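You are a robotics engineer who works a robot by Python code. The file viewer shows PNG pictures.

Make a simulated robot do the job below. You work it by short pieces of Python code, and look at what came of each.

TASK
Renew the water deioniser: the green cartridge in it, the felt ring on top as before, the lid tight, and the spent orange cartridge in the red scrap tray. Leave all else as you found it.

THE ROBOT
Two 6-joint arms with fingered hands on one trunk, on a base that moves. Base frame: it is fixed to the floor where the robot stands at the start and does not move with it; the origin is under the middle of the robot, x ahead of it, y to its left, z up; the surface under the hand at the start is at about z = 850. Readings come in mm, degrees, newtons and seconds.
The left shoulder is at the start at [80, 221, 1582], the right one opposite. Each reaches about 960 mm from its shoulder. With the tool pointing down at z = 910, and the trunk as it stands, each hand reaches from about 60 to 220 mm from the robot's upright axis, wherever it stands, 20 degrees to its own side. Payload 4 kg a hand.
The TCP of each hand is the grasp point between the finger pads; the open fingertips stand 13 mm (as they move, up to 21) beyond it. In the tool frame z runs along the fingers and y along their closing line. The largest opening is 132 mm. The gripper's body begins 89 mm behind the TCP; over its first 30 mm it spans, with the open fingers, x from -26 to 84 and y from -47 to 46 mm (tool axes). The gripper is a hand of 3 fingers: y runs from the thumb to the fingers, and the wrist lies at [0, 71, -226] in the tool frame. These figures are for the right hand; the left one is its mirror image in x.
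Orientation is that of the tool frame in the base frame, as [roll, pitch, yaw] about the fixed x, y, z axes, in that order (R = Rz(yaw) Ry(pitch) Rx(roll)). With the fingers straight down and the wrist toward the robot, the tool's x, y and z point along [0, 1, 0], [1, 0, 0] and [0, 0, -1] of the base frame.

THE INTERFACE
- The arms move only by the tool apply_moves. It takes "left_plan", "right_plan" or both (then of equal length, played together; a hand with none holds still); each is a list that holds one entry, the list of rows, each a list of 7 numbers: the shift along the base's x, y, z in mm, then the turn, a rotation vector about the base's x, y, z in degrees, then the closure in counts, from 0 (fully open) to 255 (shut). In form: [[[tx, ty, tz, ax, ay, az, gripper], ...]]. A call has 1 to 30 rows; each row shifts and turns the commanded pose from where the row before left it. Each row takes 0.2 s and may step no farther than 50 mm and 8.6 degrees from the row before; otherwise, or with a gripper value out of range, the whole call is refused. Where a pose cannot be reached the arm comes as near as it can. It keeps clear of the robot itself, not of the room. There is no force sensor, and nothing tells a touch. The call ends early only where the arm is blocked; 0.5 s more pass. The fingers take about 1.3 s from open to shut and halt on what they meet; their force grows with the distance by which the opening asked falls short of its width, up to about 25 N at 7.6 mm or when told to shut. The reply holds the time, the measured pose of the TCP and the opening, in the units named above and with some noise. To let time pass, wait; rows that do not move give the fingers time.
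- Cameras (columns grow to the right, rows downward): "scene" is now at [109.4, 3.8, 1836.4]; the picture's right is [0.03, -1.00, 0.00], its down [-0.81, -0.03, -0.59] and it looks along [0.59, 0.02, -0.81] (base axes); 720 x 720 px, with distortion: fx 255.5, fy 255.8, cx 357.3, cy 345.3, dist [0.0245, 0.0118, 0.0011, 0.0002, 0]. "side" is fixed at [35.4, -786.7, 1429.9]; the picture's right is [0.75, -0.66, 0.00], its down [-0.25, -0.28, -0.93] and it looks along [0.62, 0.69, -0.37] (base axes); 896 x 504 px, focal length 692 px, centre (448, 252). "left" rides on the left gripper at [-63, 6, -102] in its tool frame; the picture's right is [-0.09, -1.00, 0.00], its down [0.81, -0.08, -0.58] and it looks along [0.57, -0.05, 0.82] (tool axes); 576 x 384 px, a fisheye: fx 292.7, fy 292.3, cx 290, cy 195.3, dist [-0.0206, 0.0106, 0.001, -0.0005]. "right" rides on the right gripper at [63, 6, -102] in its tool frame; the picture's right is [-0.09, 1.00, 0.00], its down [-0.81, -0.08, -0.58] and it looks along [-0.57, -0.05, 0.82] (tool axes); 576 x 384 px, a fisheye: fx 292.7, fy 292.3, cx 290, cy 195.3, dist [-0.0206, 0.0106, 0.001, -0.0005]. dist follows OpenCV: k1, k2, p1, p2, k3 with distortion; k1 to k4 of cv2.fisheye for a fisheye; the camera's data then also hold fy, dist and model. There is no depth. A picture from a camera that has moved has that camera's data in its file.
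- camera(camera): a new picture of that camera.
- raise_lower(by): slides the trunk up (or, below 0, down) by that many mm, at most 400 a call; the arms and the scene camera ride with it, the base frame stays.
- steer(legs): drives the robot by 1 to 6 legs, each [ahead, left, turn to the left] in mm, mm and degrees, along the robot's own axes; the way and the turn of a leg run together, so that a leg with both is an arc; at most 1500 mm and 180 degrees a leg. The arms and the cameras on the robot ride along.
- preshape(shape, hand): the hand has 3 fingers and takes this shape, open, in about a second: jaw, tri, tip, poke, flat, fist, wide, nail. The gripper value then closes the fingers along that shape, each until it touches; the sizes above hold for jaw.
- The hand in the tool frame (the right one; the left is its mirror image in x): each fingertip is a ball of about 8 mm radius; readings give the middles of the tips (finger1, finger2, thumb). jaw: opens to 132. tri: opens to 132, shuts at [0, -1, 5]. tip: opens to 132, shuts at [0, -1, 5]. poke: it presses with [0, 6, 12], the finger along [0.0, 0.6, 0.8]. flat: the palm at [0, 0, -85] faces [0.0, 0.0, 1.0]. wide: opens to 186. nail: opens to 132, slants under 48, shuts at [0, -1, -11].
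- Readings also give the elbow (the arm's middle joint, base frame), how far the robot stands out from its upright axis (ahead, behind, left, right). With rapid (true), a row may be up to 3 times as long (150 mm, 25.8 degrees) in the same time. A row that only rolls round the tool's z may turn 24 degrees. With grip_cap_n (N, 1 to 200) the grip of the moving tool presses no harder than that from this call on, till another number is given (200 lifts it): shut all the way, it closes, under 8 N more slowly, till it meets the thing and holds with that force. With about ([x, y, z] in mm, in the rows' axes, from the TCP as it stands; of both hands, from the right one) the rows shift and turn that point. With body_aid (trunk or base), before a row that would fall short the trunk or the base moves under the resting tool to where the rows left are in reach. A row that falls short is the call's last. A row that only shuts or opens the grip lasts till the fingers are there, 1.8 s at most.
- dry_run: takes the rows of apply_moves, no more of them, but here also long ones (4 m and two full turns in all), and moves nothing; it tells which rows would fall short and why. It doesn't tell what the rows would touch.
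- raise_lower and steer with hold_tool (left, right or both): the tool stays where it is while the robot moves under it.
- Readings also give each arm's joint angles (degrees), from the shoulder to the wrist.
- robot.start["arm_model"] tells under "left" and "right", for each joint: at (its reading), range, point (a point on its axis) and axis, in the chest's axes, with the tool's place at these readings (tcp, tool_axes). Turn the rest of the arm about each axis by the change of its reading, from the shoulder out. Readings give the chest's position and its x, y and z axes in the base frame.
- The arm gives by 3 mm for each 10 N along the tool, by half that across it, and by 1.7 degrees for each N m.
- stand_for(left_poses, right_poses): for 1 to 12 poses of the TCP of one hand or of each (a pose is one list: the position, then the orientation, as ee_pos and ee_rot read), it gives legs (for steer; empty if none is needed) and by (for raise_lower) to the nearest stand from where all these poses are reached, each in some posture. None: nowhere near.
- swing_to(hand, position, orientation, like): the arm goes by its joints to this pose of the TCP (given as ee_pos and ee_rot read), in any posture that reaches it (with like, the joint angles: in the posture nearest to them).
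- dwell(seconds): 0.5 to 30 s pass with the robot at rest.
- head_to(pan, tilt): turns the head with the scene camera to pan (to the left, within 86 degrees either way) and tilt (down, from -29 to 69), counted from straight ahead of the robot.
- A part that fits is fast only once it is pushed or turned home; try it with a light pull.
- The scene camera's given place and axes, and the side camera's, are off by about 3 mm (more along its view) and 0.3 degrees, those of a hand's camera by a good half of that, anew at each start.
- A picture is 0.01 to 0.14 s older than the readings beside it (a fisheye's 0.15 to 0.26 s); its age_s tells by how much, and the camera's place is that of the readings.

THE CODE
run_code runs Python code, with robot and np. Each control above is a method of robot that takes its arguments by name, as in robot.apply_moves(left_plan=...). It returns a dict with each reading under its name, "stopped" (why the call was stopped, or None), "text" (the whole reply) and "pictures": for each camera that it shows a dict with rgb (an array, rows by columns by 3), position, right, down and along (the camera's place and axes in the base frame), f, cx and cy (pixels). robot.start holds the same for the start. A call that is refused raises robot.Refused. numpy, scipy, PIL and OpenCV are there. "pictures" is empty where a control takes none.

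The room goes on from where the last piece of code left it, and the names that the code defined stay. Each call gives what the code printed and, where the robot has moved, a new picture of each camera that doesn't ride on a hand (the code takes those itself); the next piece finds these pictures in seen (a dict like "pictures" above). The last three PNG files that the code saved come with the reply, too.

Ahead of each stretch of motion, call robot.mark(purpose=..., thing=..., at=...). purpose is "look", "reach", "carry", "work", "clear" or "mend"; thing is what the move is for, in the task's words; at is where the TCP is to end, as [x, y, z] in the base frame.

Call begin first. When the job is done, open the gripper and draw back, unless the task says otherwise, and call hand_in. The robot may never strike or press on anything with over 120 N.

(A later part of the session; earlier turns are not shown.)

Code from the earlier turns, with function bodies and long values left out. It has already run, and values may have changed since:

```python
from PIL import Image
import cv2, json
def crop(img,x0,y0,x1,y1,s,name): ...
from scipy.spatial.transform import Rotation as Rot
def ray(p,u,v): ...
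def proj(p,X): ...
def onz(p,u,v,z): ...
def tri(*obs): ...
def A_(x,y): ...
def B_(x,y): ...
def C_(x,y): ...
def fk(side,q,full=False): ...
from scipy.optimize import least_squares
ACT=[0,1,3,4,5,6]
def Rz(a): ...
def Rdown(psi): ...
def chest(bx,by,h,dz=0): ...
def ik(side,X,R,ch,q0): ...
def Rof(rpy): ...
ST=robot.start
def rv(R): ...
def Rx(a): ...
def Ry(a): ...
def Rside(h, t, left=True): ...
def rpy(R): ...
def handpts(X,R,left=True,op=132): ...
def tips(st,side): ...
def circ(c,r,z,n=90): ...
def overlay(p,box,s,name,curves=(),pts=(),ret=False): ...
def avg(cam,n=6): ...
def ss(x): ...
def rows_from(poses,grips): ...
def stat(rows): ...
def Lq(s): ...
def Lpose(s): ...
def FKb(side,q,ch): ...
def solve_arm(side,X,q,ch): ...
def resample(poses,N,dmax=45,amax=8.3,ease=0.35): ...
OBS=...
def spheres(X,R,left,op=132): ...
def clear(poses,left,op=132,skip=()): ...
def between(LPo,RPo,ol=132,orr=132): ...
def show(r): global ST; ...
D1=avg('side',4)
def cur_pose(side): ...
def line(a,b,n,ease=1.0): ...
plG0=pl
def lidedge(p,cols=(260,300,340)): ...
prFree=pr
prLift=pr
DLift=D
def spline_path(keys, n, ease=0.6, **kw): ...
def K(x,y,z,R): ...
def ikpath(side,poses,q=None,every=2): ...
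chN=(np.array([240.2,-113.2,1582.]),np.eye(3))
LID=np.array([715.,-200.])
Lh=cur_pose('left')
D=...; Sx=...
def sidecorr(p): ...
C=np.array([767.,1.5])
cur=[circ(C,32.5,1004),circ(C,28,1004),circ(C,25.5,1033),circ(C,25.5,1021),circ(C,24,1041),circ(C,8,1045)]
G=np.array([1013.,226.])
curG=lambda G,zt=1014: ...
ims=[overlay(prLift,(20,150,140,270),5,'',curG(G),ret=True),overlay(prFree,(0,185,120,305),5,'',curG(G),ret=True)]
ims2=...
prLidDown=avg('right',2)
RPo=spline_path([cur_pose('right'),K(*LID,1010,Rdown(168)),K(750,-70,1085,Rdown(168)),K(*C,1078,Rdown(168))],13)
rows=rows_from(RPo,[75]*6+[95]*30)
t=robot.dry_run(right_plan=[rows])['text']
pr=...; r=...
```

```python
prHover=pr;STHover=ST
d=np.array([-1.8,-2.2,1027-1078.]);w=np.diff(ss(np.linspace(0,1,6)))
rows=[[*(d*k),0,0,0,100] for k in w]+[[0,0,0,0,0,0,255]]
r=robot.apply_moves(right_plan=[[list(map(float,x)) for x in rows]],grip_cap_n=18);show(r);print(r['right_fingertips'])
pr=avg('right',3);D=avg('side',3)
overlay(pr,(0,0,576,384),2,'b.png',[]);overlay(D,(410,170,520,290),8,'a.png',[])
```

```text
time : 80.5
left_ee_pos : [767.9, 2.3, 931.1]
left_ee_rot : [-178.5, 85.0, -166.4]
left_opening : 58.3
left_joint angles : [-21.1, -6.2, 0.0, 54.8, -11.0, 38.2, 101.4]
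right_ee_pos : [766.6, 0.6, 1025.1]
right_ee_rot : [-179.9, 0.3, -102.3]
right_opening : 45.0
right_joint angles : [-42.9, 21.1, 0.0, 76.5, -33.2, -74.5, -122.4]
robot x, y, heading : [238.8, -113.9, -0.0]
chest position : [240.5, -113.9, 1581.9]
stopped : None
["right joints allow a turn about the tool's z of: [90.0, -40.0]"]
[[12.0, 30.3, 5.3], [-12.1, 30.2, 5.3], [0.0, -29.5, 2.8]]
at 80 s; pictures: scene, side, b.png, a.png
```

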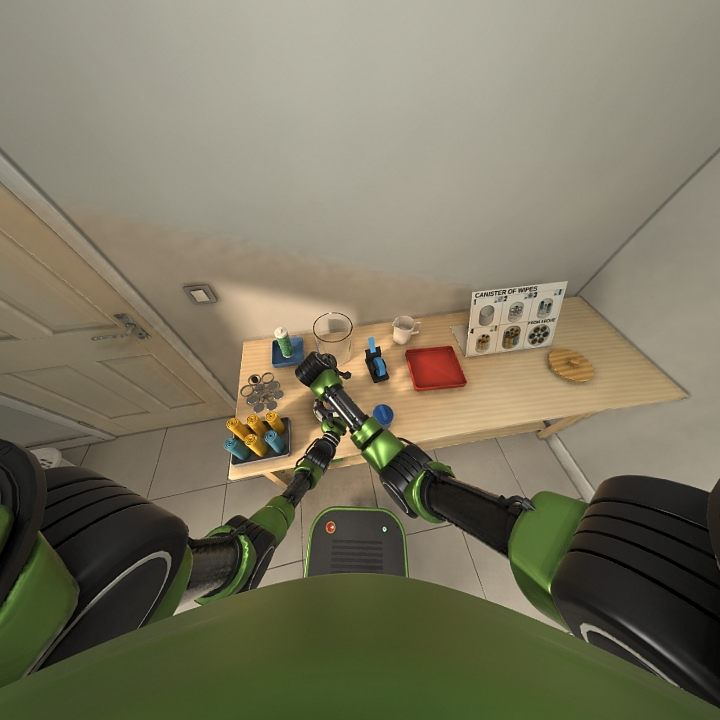

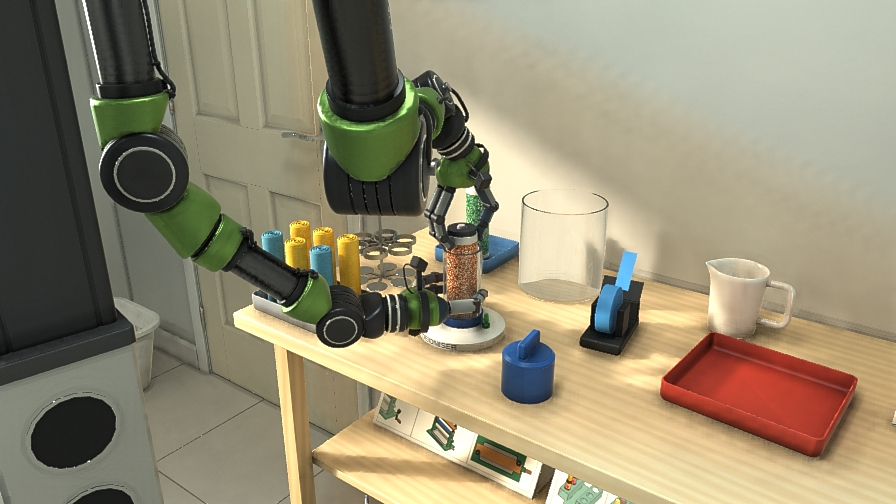

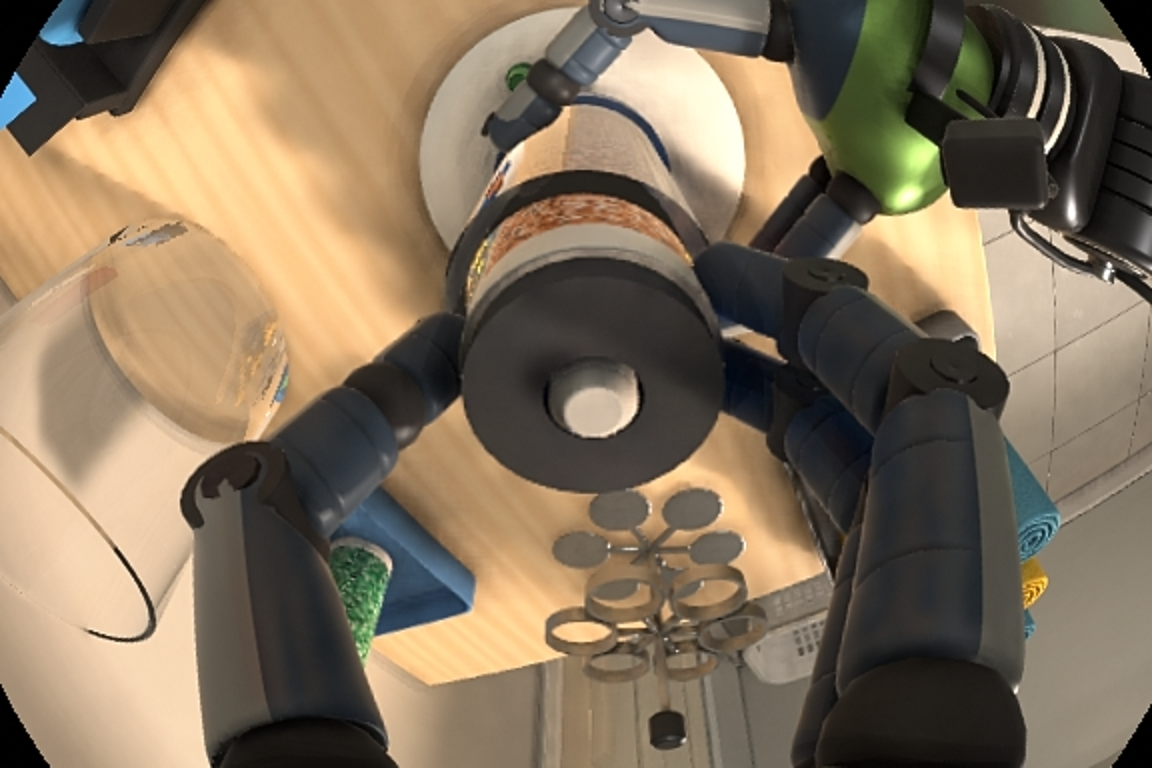

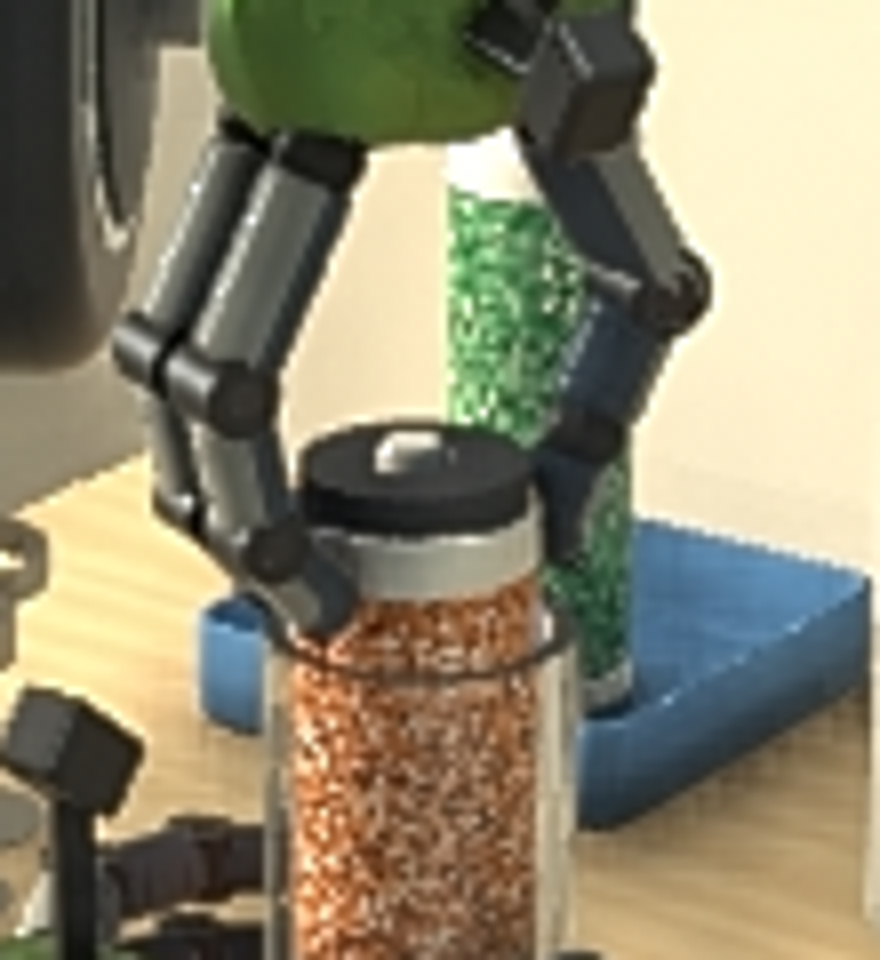

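```python
prOr=pr;STOr=ST
rows=[[0,0,dz,0,0,0,255] for dz in (2,5,9,14,18,21,22,22,20,16,11)]
t=robot.dry_run(right_plan=[rows])['text'];print(t)
if t.startswith('every'):
    robot.mark(purpose='carry',thing='orange cartridge',at=[767,1.5,1186])
    r=robot.apply_moves(right_plan=[rows]);show(r)
    pr=avg('right',3);D=avg('side',3);pl=avg('left',2)
    overlay(pr,(0,0,576,384),2,'b.png',[]);overlay(D,(410,100,520,350),4.5,'a.png',[]);overlay(pl,(0,0,576,384),2,'c.png',[])
```

```text
every row is in reach
right fingertips at the last pose, as now bent (base frame): [[734.0, -4.0, 1182.0], [739.0, 19.0, 1182.0], [795.0, -5.0, 1184.0]]
time : 83.1
left_ee_pos : [767.8, 2.3, 931.1]
left_ee_rot : [-178.5, 85.0, -166.4]
left_opening : 58.3
left_joint angles : [-21.1, -6.2, 0.0, 54.8, -11.0, 38.2, 101.4]
right_ee_pos : [765.3, 2.1, 1186.8]
right_ee_rot : [-179.7, 0.0, -102.3]
right_opening : 45.0
right_joint angles : [-43.0, 26.8, 0.0, 95.1, -32.1, -95.0, -135.5]
robot x, y, heading : [238.8, -113.9, -0.0]
chest position : [240.6, -113.7, 1581.9]
stopped : None
["right joints allow a turn about the tool's z of: [40.0, -40.0]"]
at 83 s; pictures: scene, side, b.png, a.png, c.png
```

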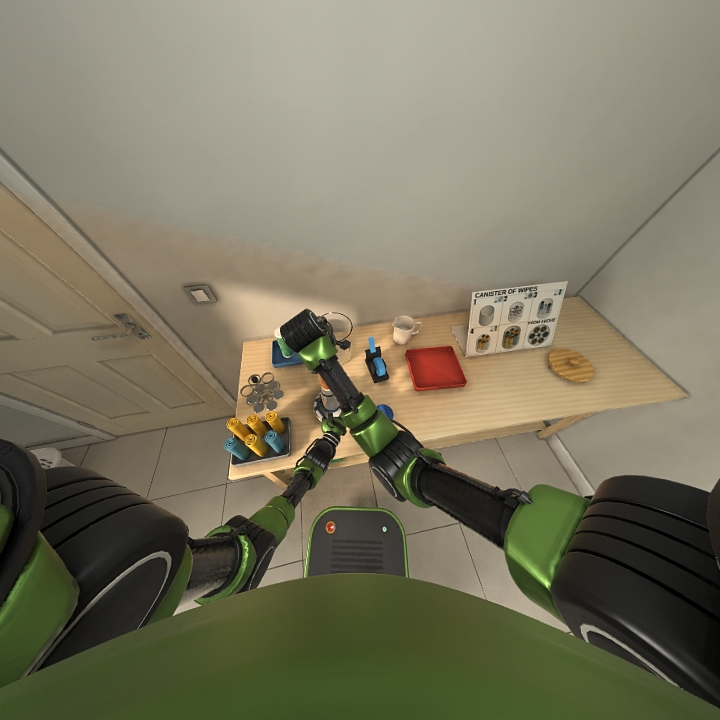

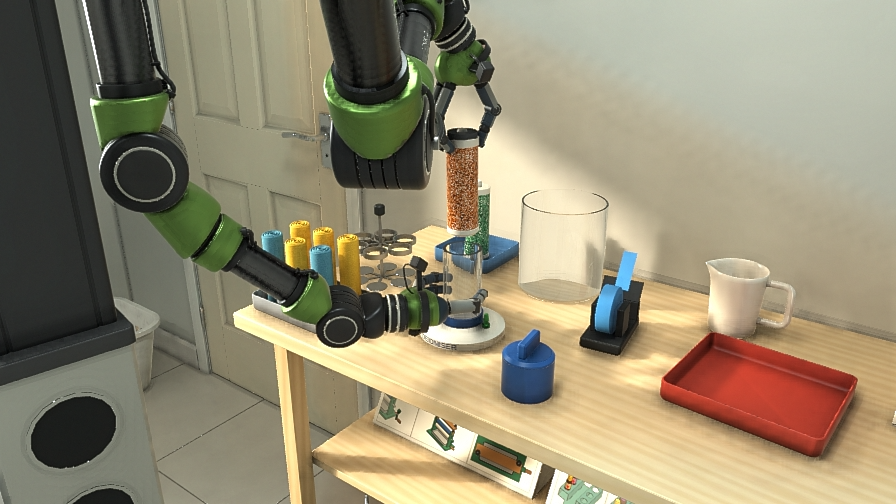

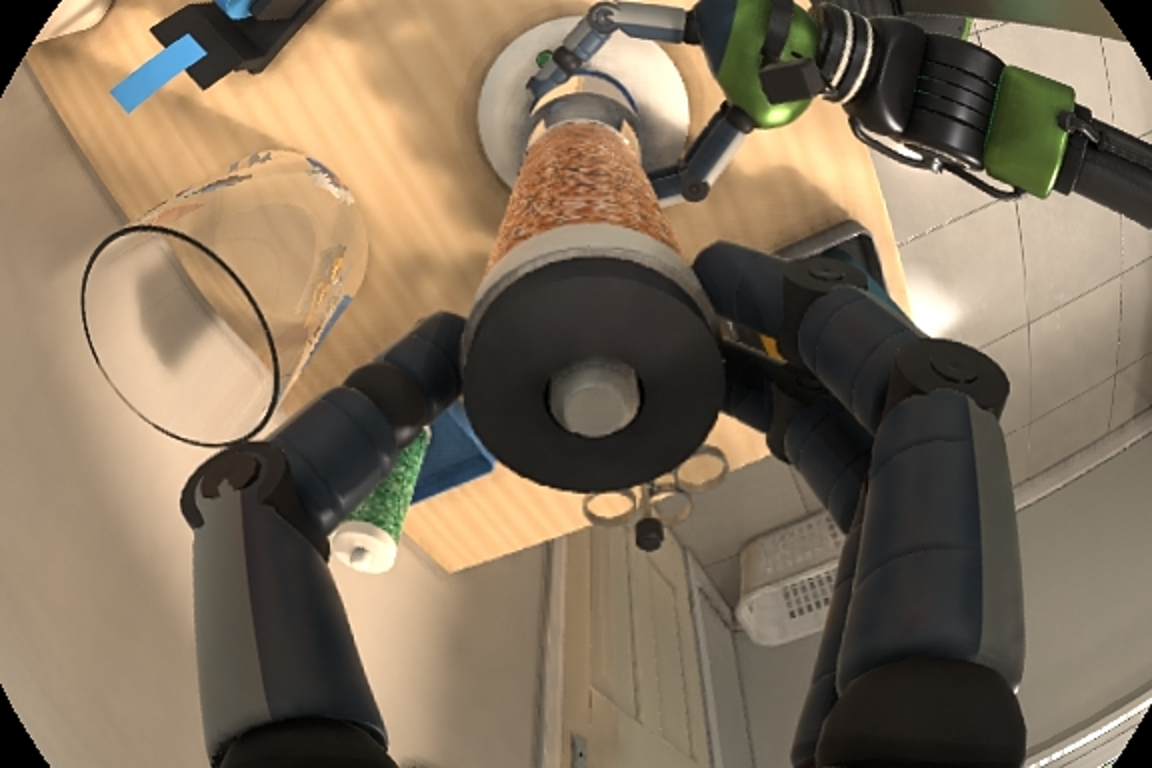

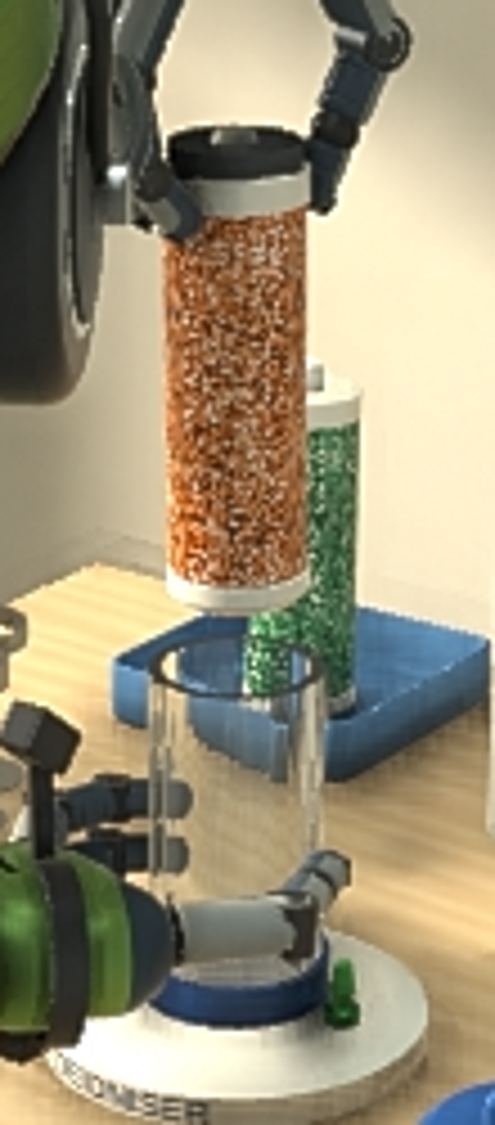

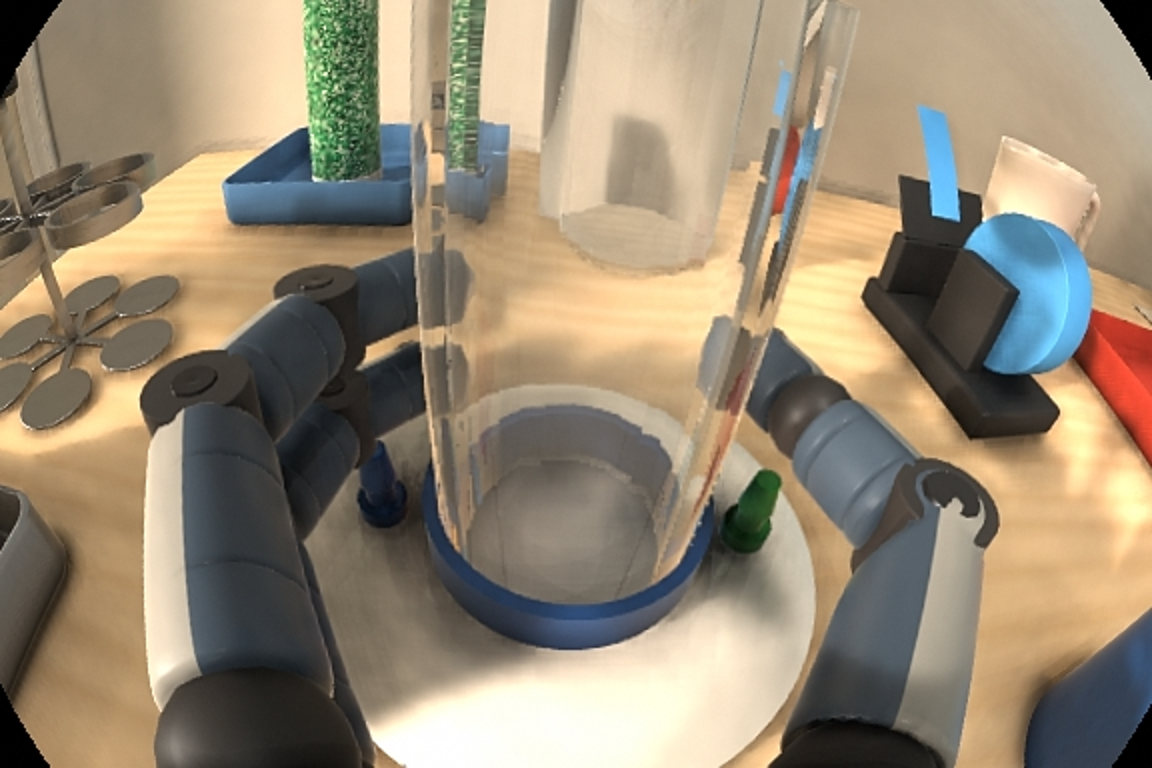

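```python
prOut=pr;DOut=D;STOut=ST
G=np.array([1018.5,225.])
curG=lambda G,zt=1016:[circ(G,25.5,zt),circ(G,25.5,zt-12),circ(G,25.5,854),circ(G,6,zt+12)]
ims=[overlay(prLift,(20,150,140,270),5,'',curG(G),ret=True),overlay(prOut,(130,180,250,300),5,'',curG(G),ret=True)]
ims2=[overlay(sidecorr(D1),(440,170,530,260),600/90,'',curG(G),ret=True),overlay(pl,(112,0,232,120),5,'',curG(G)+[circ(G,25.5,950)],ret=True)]
Image.fromarray(np.vstack([np.hstack(ims),np.hstack(ims2)])).save('b.png')
for tilt in (15,20,25):
  for h in (35,45,55):
    R=Rside(h,90-tilt)
    q,e=ik('left',[*G,1006],R,chN,[10,45,0,30,-140,60,150])
    q2,e2=ik('left',[*G,1060],R,chN,q)
    print(tilt,h,q[ACT].round(),round(e,1),q2[ACT].round(),round(e2,1))
for tilt in (15,20):
  for h in (0,12,25,35):
    R=Rside(h,90-tilt)
    q,e=ik('left',[*C,1185],R,chN,[-10,10,0,100,-140,90,150]);q2,e2=ik('left',[*C,1026],R,chN,q)
    print('housing',tilt,h,q[ACT].round(),round(e,1),q2[ACT].round(),round(e2,1))
```

```text
15 35 [ 13.  54.  12.  46. -46.  80.] 4.0 [ 13.  45.  39.  37. -61.  95.] 0.0
15 45 [ 12.  52.  16.  41. -41.  93.] 0.0 [ 12.  43.  43.  31. -56. 107.] 0.0
15 55 [ 10.  49.  23.  31. -38. 110.] 0.0 [ 10.  43.  44.  24. -51. 120.] 0.0
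20 35 [  3.  45.  12. -48.   2. 172.] 112.7 [ 13.  58.  12.  42. -50.  84.] 25.9
20 45 [ 11.  54.  12.  41. -36.  89.] 9.0 [ 11.  39.  49.  29. -53. 107.] 0.0
20 55 [  9.  43.  33.  25. -37. 114.] 0.0 [  9.  39.  49.  20. -49. 121.] 0.0
25 35 [  4.  45.  12. -52.   5. 172.] 99.3 [ 12.  37.  53.  34. -56.  93.] 0.0
25 45 [ 10.  53.  12.  40. -32.  88.] 17.0 [ 10.  36.  54.  26. -51. 106.] 0.0
25 55 [  8.  40.  38.  21. -35. 116.] 0.0 [  8.  36.  53.  16. -46. 121.] 0.0
housing 15 0 [  -5.   10.  118.   40. -105.  109.] 0.0 [ -5.   2. 100.  39. -85.  92.] 0.0
housing 15 12 [ -7.   8. 120.  33. -99. 118.] 0.0 [ -7.   0. 102.  34. -77. 103.] 0.0
housing 15 25 [-10.   7. 122.  24. -93. 129.] 0.0 [-10.  -1. 103.  26. -69. 118.] 0.0
housing 15 35 [-13.   7. 122.  17. -90. 138.] 0.0 [-13.  -1. 104.  19. -64. 130.] 0.0
housing 20 0 [  -5.    7.  121.   39. -101.  105.] 0.0 [ -5.  -1. 102.  39. -80.  89.] 0.0
housing 20 12 [ -8.   5. 123.  31. -95. 115.] 0.0 [ -8.  -2. 104.  33. -72. 101.] 0.0
housing 20 25 [-12.   5. 124.  21. -89. 127.] 0.0 [-12.  -3. 105.  23. -64. 116.] 0.0
housing 20 35 [-15.   5. 124.  13. -86. 137.] 0.0 [-15.  -3. 105.  14. -60. 130.] 0.0
at 83 s; pictures: b.png
```

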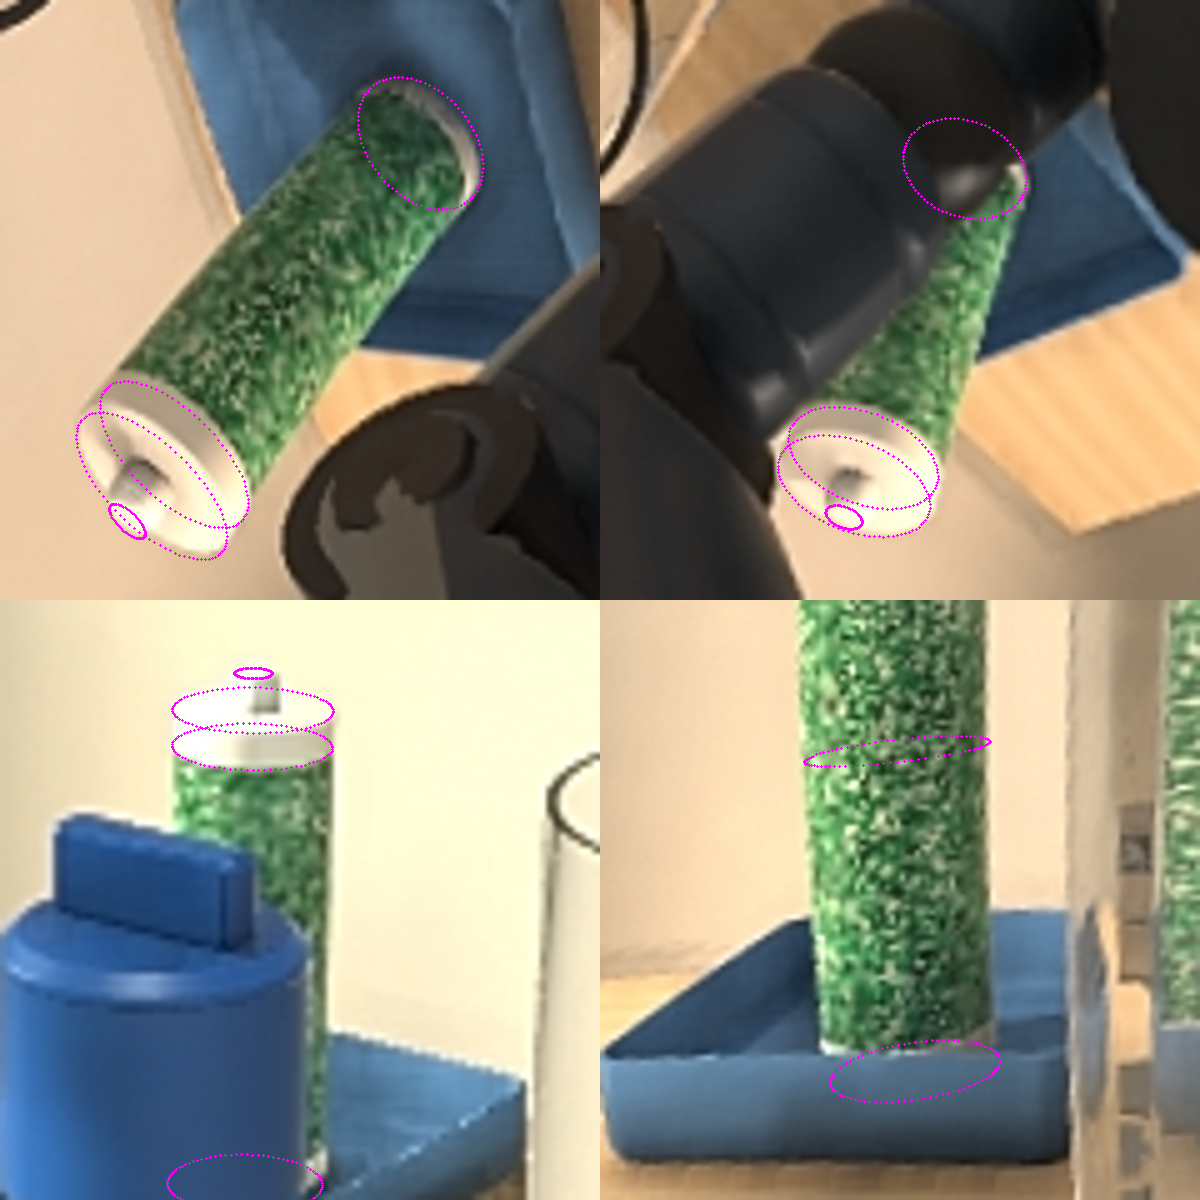

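```python
G=np.array([1018.5,226.]);OBS['deion']=(767,1.5,33,1007);OBS['green']=(1018.5,226,26,1028)
TR=np.array([945.,-440.])
def jpath(side,Xkeys,qa,qb,wfun,start,n=81,end=None):
    # TCP along a rounded polyline, wrist joints eased from qa to qb
    pos=[p[0] for p in spline_path([(np.array(x,float),np.eye(3)) for x in Xkeys],n-1,ease=0,round=22)]
    p0_,r0_=FKb(side,qa,chN);dp0=start[0]-p0_;dr0=rv(start[1]@r0_.T)
    out=[];Q=[];q=np.array(qa,float)
    for i,X in enumerate(pos):
        s=i/(n-1);k=1-ss(s/.3)
        q[4:]=qa[4:]+(qb[4:]-qa[4:])*wfun(s)
        qq=q.copy()
        def f(v):
            qq[[0,1,3]]=v;return FKb(side,qq,chN)[0]-(X-dp0*k)
        sol=least_squares(f,np.clip(q[[0,1,3]],[-100,-60,13.1],[100,120,140]),bounds=([-107,-66,13],[107,124,147]));q[[0,1,3]]=sol.x
        p,r=FKb(side,q,chN);out.append((p+dp0*k,Rot.from_rotvec(dr0*k,degrees=True).as_matrix()@r));Q.append(q.copy())
    return out,Q
RG=Rside(52,75);hG=np.array([np.cos(np.radians(52)),np.sin(np.radians(52))])
XGh=np.r_[G-1.3*hG,1058]
qa=np.array(ST['left_joint angles']);qb,e=ik('left',XGh,RG,chN,[10,43,0,44,24,-51,120]);print(qb,e)
PLo,Q=jpath('left',[cur_pose('left')[0],[762,2,1075],[900,170,1115],XGh],qa,qb,lambda s:np.array([ss((s-.15)/.85),1-(1-s)**1.3,s]),cur_pose('left'))
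for i in range(0,81,8): print(PLo[i][0].round(),Q[i][ACT].round(),'z',PLo[i][1][:,2],'y',PLo[i][1][:,1])
NL=21
LPo,cst=resample(PLo,NL,ease=.7);print(cst)
LPo=[LPo[0]]*4+LPo
Lrows=rows_from(LPo,[50]*14+[80]*30)
RPo=spline_path([cur_pose('right'),K(800,-130,1187,Rdown(160)),K(*TR,1130,Rdown(135)),K(*TR,1013,Rdown(135))],23,round=20)
RPo+=[K(*TR,1008.5,Rdown(135)),K(*TR,1006,Rdown(135))]
Rrows=rows_from(RPo,[255]*30);print(stat(Lrows),stat(Rrows))
print(clear(LPo,True,106,('dbase',)),clear(RPo,False,50),between(LPo,RPo,106,50))
print([(p[0]-[0,0,153]).round().tolist() for p in RPo])
print(robot.dry_run(left_plan=[Lrows],right_plan=[Rrows])['text'])
overlay(sidecorr(DOut),(410,100,520,350),4.5,'a.png',[circ(C,25.5,1186.5+9),circ(C,25.5,1186.5+9-162),circ(C,32.5,1006)])
```

```text
[ 10.75  42.56   0.    44.03  26.54 -52.17 115.86] 3.031784292134452e-13
[768.   2. 931.] [-21.  -6.  55. -11.  38. 101.] z [ 0.97  0.21 -0.09] y [-0.21  0.98 -0.  ]
[766.   2. 980.] [-22. -13.  72. -11.  27. 103.] z [ 0.97  0.22 -0.1 ] y [-0.23  0.97  0.  ]
[ 764.    2. 1029.] [-23. -17.  87. -11.  15. 104.] z [ 0.96  0.24 -0.12] y [-0.24  0.97  0.01]
[ 774.   16. 1072.] [-22. -19.  97.  -8.   5. 106.] z [ 0.94  0.3  -0.18] y [-0.31  0.95 -0.03]
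[ 803.   52. 1087.] [-17. -16. 101.  -3.  -6. 107.] z [ 0.88  0.39 -0.29] y [-0.42  0.9  -0.07]
[ 833.   89. 1096.] [-11. -11. 103.   3. -15. 109.] z [ 0.8   0.44 -0.41] y [-0.53  0.84 -0.12]
[ 864.  126. 1105.] [ -5.  -6. 103.   9. -25. 110.] z [ 0.72  0.45 -0.53] y [-0.62  0.77 -0.18]
[ 897.  161. 1109.] [  1.   1. 100.  16. -33. 112.] z [ 0.64  0.42 -0.64] y [-0.68  0.7  -0.21]
[ 937.  187. 1097.] [  6.  11.  91.  21. -41. 113.] z [ 0.55  0.36 -0.76] y [-0.72  0.66 -0.21]
[ 977.  206. 1078.] [  9.  22.  76.  25. -48. 114.] z [ 0.41  0.28 -0.87] y [-0.76  0.63 -0.15]
[1018.  225. 1058.] [ 11.  43.  44.  27. -52. 116.] z [ 0.16  0.2  -0.97] y [-0.79  0.62 -0.  ]
12.499310251812222
(25, np.float64(33.8), np.float64(6.7)) (25, np.float64(33.2), np.float64(2.4))
[('deion', (17, 8)), ('green', (33, 25)), ('table', (45, 4)), ('glass', (67, 19)), ('lid', (84, 5))] [('table', (140, 25)), ('jug', (146, 25)), ('deion', (164, 0)), ('tape', (169, 25)), ('glass', (176, 3))] (155, 0)
[[765.0, 2.0, 1034.0], [768.0, -10.0, 1034.0], [772.0, -25.0, 1034.0], [777.0, -43.0, 1034.0], [783.0, -65.0, 1034.0], [789.0, -89.0, 1034.0], [797.0, -114.0, 1033.0], [806.0, -142.0, 1031.0], [818.0, -169.0, 1027.0], [832.0, -197.0, 1022.0], [845.0, -226.0, 1016.0], [859.0, -256.0, 1011.0], [873.0, -286.0, 1005.0], [887.0, -315.0, 1000.0], [900.0, -344.0, 995.0], [913.0, -372.0, 989.0], [926.0, -400.0, 984.0], [938.0, -424.0, 975.0], [944.0, -438.0, 954.0], [945.0, -440.0, 929.0], [945.0, -440.0, 907.0], [945.0, -440.0, 888.0], [945.0, -440.0, 872.0], [945.0, -440.0, 860.0], [945.0, -440.0, 856.0], [945.0, -440.0, 853.0]]
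every row is in reach
left fingertips at the last pose, as now bent (base frame): [[996.0, 257.0, 1057.0], [982.0, 239.0, 1051.0], [1048.0, 201.0, 1054.0]]
right fingertips at the last pose, as now bent (base frame): [[916.0, -429.0, 1001.0], [933.0, -412.0, 1001.0], [967.0, -462.0, 1003.0]]
at 83 s; pictures: scene, side, a.png
```

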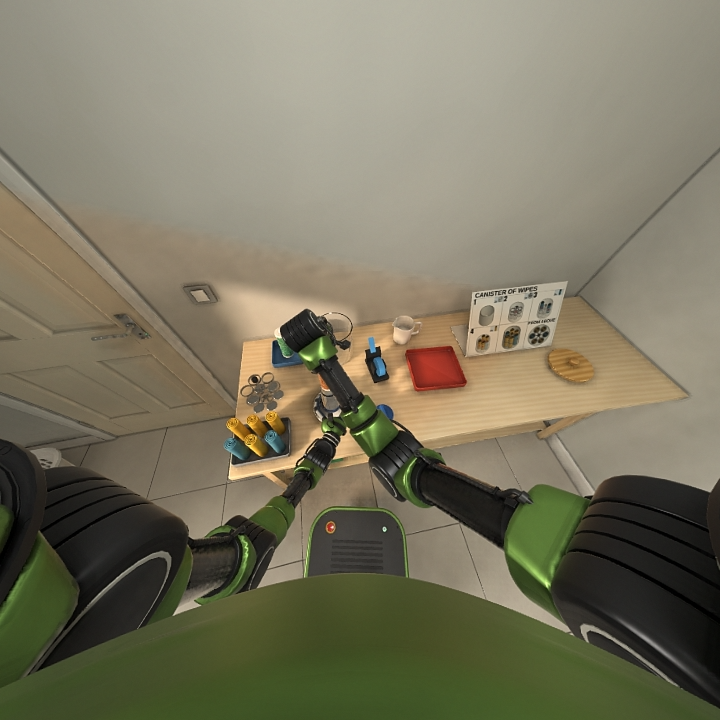

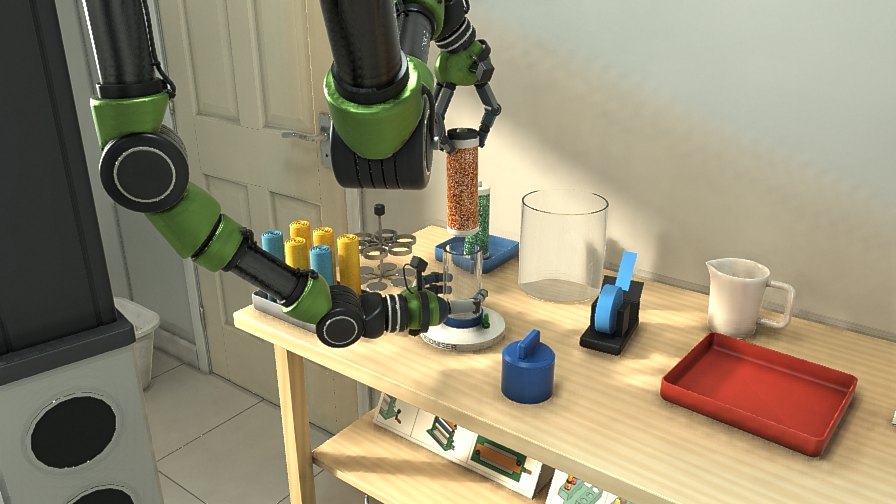

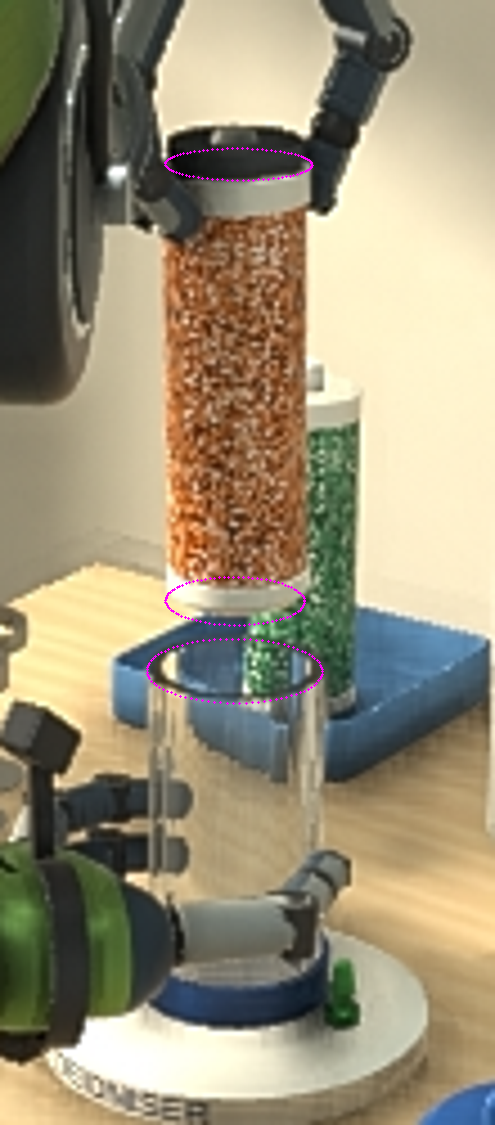

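```python
Rrows[-1][2]-=1.0
robot.mark(purpose='carry',thing='orange cartridge to the red scrap tray (left hand reaches for the green cartridge)',at=[945,-440,1005])
r=robot.apply_moves(left_plan=[Lrows],right_plan=[Rrows]);show(r)
pr=avg('right',3);D=avg('side',3);pl=avg('left',3)
overlay(pr,(0,0,576,384),2,'b.png',[circ(TR,25.5,854)]);overlay(sidecorr(D),(680,200,860,440),4.5,'a.png',[circ(TR,25.5,854),circ(TR,25.5,1014)]);overlay(pl,(0,0,576,384),2,'c.png',curG(G,1015))
```

```text
time : 88.7
left_ee_pos : [1016.4, 225.7, 1056.4]
left_ee_rot : [179.8, 15.2, -128.5]
left_opening : 91.8
left_joint angles : [11.0, 40.9, 0.0, 47.8, 26.2, -53.9, 116.1]
right_ee_pos : [946.2, -442.5, 1007.0]
right_ee_rot : [-179.9, 0.2, -135.0]
right_opening : 45.1
right_joint angles : [5.7, 33.5, 0.0, 53.4, -28.8, -57.1, -131.3]
robot x, y, heading : [238.8, -113.9, -0.0]
chest position : [241.7, -114.3, 1580.8]
stopped : None
["left joints allow a turn about the tool's z of: [30.0, -40.0]", "right joints allow a turn about the tool's z of: [40.0, -30.0]"]
at 89 s; pictures: scene, side, b.png, a.png, c.png
```

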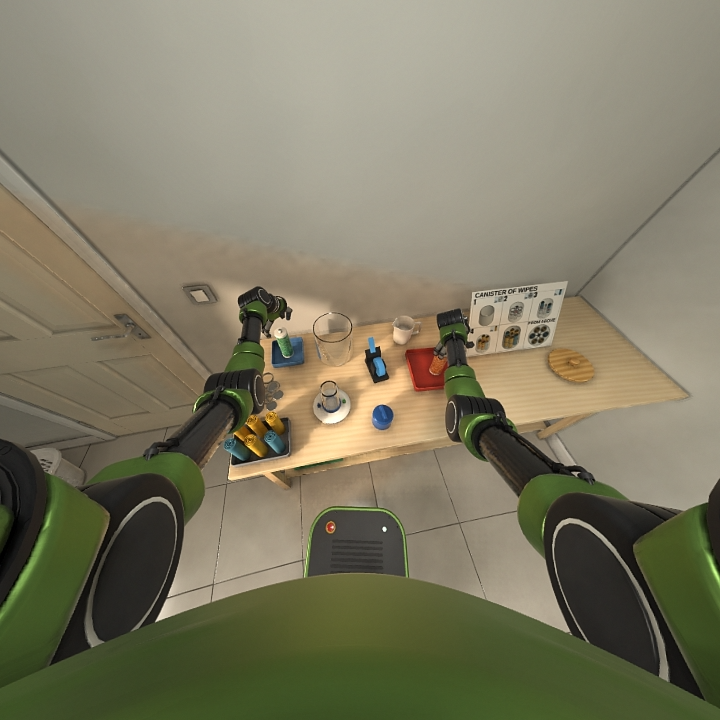

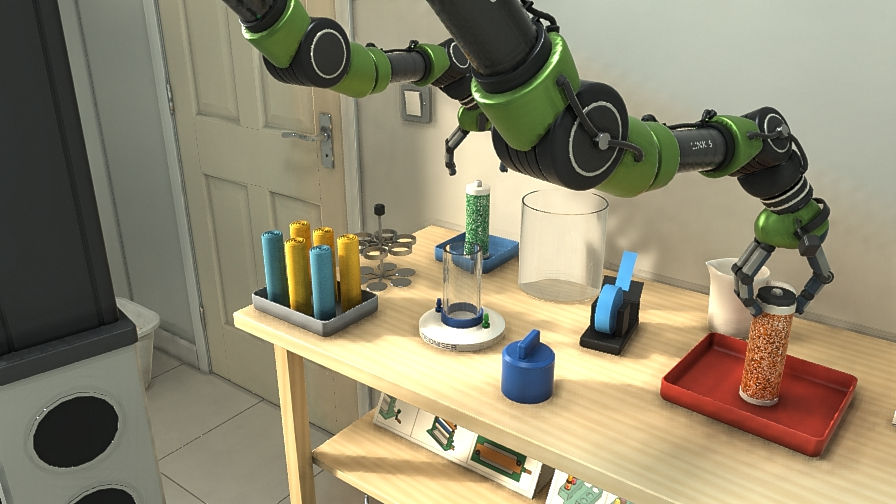

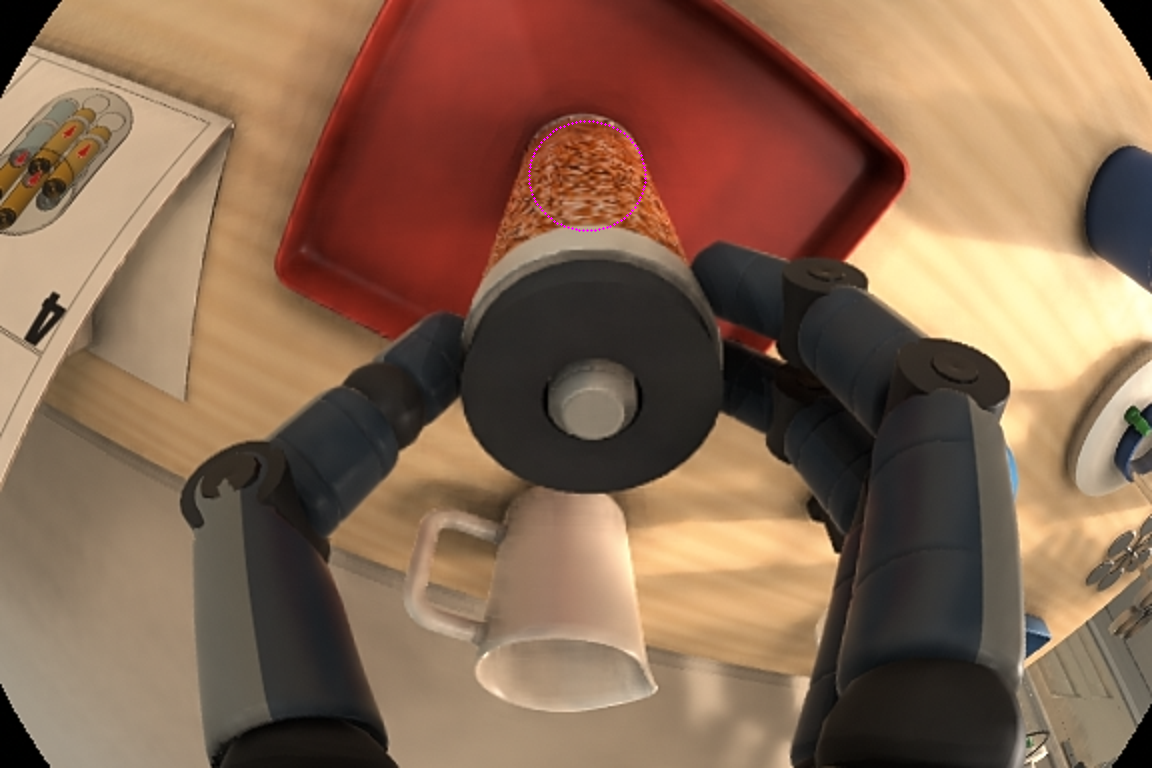

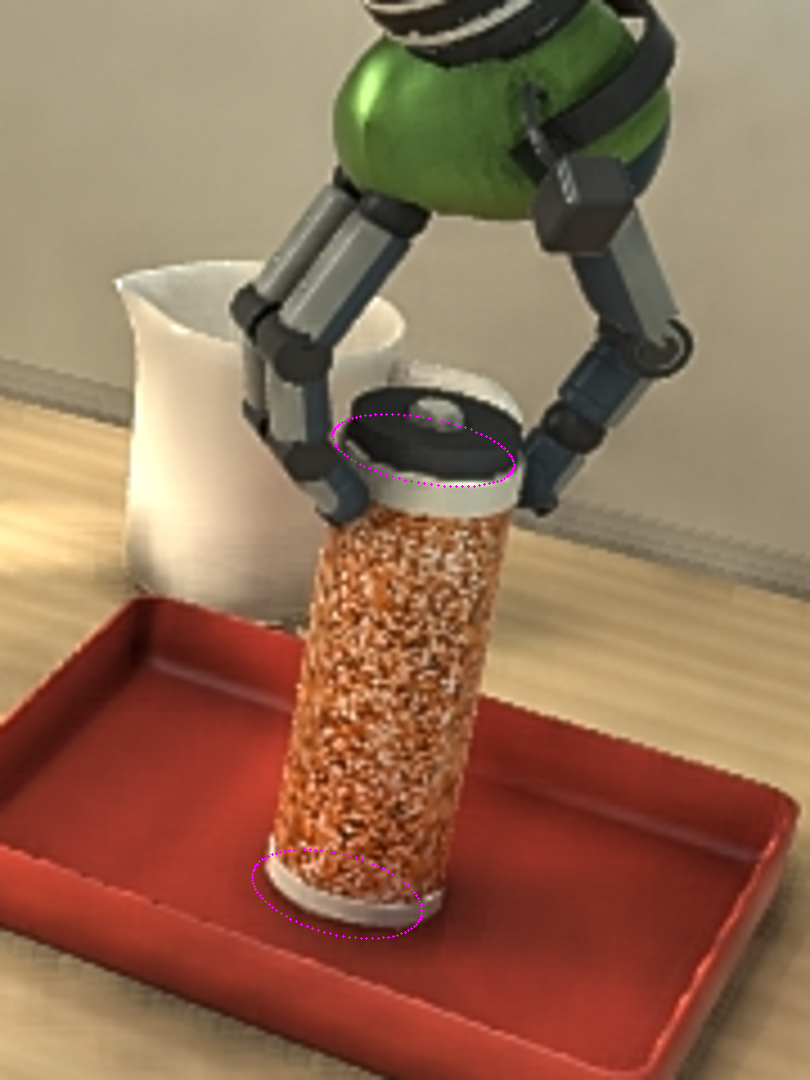

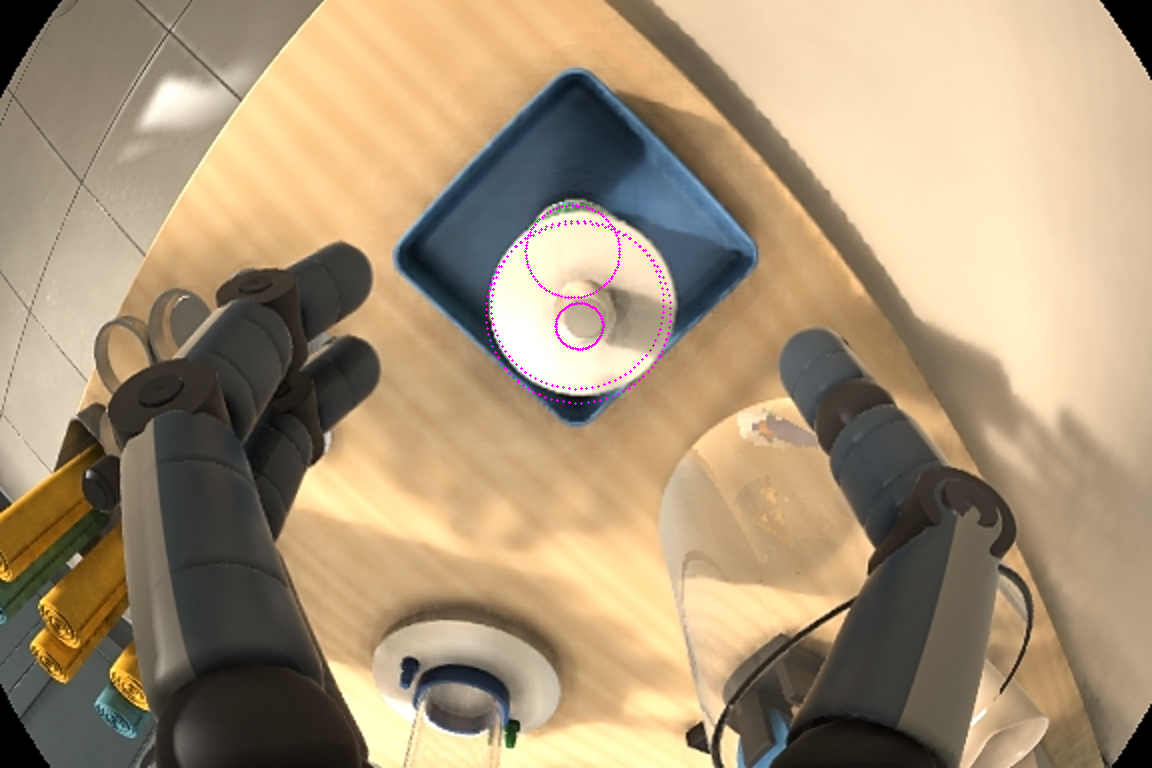

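```python
plGh=pl;STGh=ST;prTray=pr
def toolcam(p,st,side):
    X=np.array(st[side+'_ee_pos']);R=Rof(st[side+'_ee_rot']);q=dict(p)
    q['position']=R.T@(p['position']-X)
    for k in ('right','down','along'): q[k]=R.T@p[k]
    return q
def edge_pts(p,c0,r0,z,angs,sign,span=3.0,chan=None):
    # search radially for the strongest brightness step (sign=+1: dark inside, bright outside)
    g=p['rgb'].astype(float);g=g.mean(2) if chan is None else chan(g)
    from scipy.ndimage import map_coordinates,gaussian_filter1d
    out=[]
    for a in np.radians(angs):
        rs=np.linspace(r0-span,r0+span,61)
        uv=proj(p,np.stack([c0[0]+rs*np.cos(a),c0[1]+rs*np.sin(a),np.full(61,z)],1))
        v=gaussian_filter1d(map_coordinates(g,[uv[:,1],uv[:,0]],order=1),2,order=1)*sign
        i=int(np.argmax(v))
        if 2<i<58: out.append((uv[i,0],uv[i,1],v[i]))
    return np.array(out)
def fit_circle(p,pts,z,r=None):
    XY=np.array([onz(p,u,v,z)[:2] for u,v,*_ in pts])
    f=lambda w:np.hypot(XY[:,0]-w[0],XY[:,1]-w[1])-(w[2] if r is None else r)
    s=least_squares(f,[*XY.mean(0),24],loss='soft_l1',f_scale=.2);return s.x.round(2),float(np.median(np.abs(s.fun)).round(2))
e1=edge_pts(prHover,(765.7,1.0),24,1043,np.arange(78-95,78+96,5),1)
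e2=edge_pts(prOr,(766,0.6),24,1043,np.arange(78-60,78+61,4),1)
for z in (1040,1042,1044,1046):
    print(z,fit_circle(prHover,e1,z),fit_circle(prOr,e2,z))
def show_pts(p,box,s,pts,name,curves=()):
    im=overlay(p,box,s,'',curves,ret=True)
    for u,v,*_ in pts: cv2.circle(im,(int((u-box[0]+.5)*s),int((v-box[1]+.5)*s)),2,(0,255,0),-1)
    if name: Image.fromarray(im).save(name)
    return im
Image.fromarray(np.hstack([show_pts(prHover,(220,60,370,260),4,e1,''),show_pts(prOr,(220,60,370,260),4,e2,'')])).save('a.png')
overlay(D,(725,270,835,330),10,'b.png',[],list(tips(ST,'right')))
```

```text
1040 (array([765.98,   2.67,  24.87]), 0.1) (array([763.13,   3.89,  24.65]), 0.1)
1042 (array([765.72,   1.82,  24.52]), 0.1) (array([762.73,   2.48,  24.1 ]), 0.1)
1044 (array([765.47,   0.97,  24.17]), 0.1) (array([762.33,   1.06,  23.55]), 0.1)
1046 (array([765.21,   0.12,  23.82]), 0.1) (array([761.93,  -0.35,  23.01]), 0.09)
at 89 s; pictures: a.png, b.png
```

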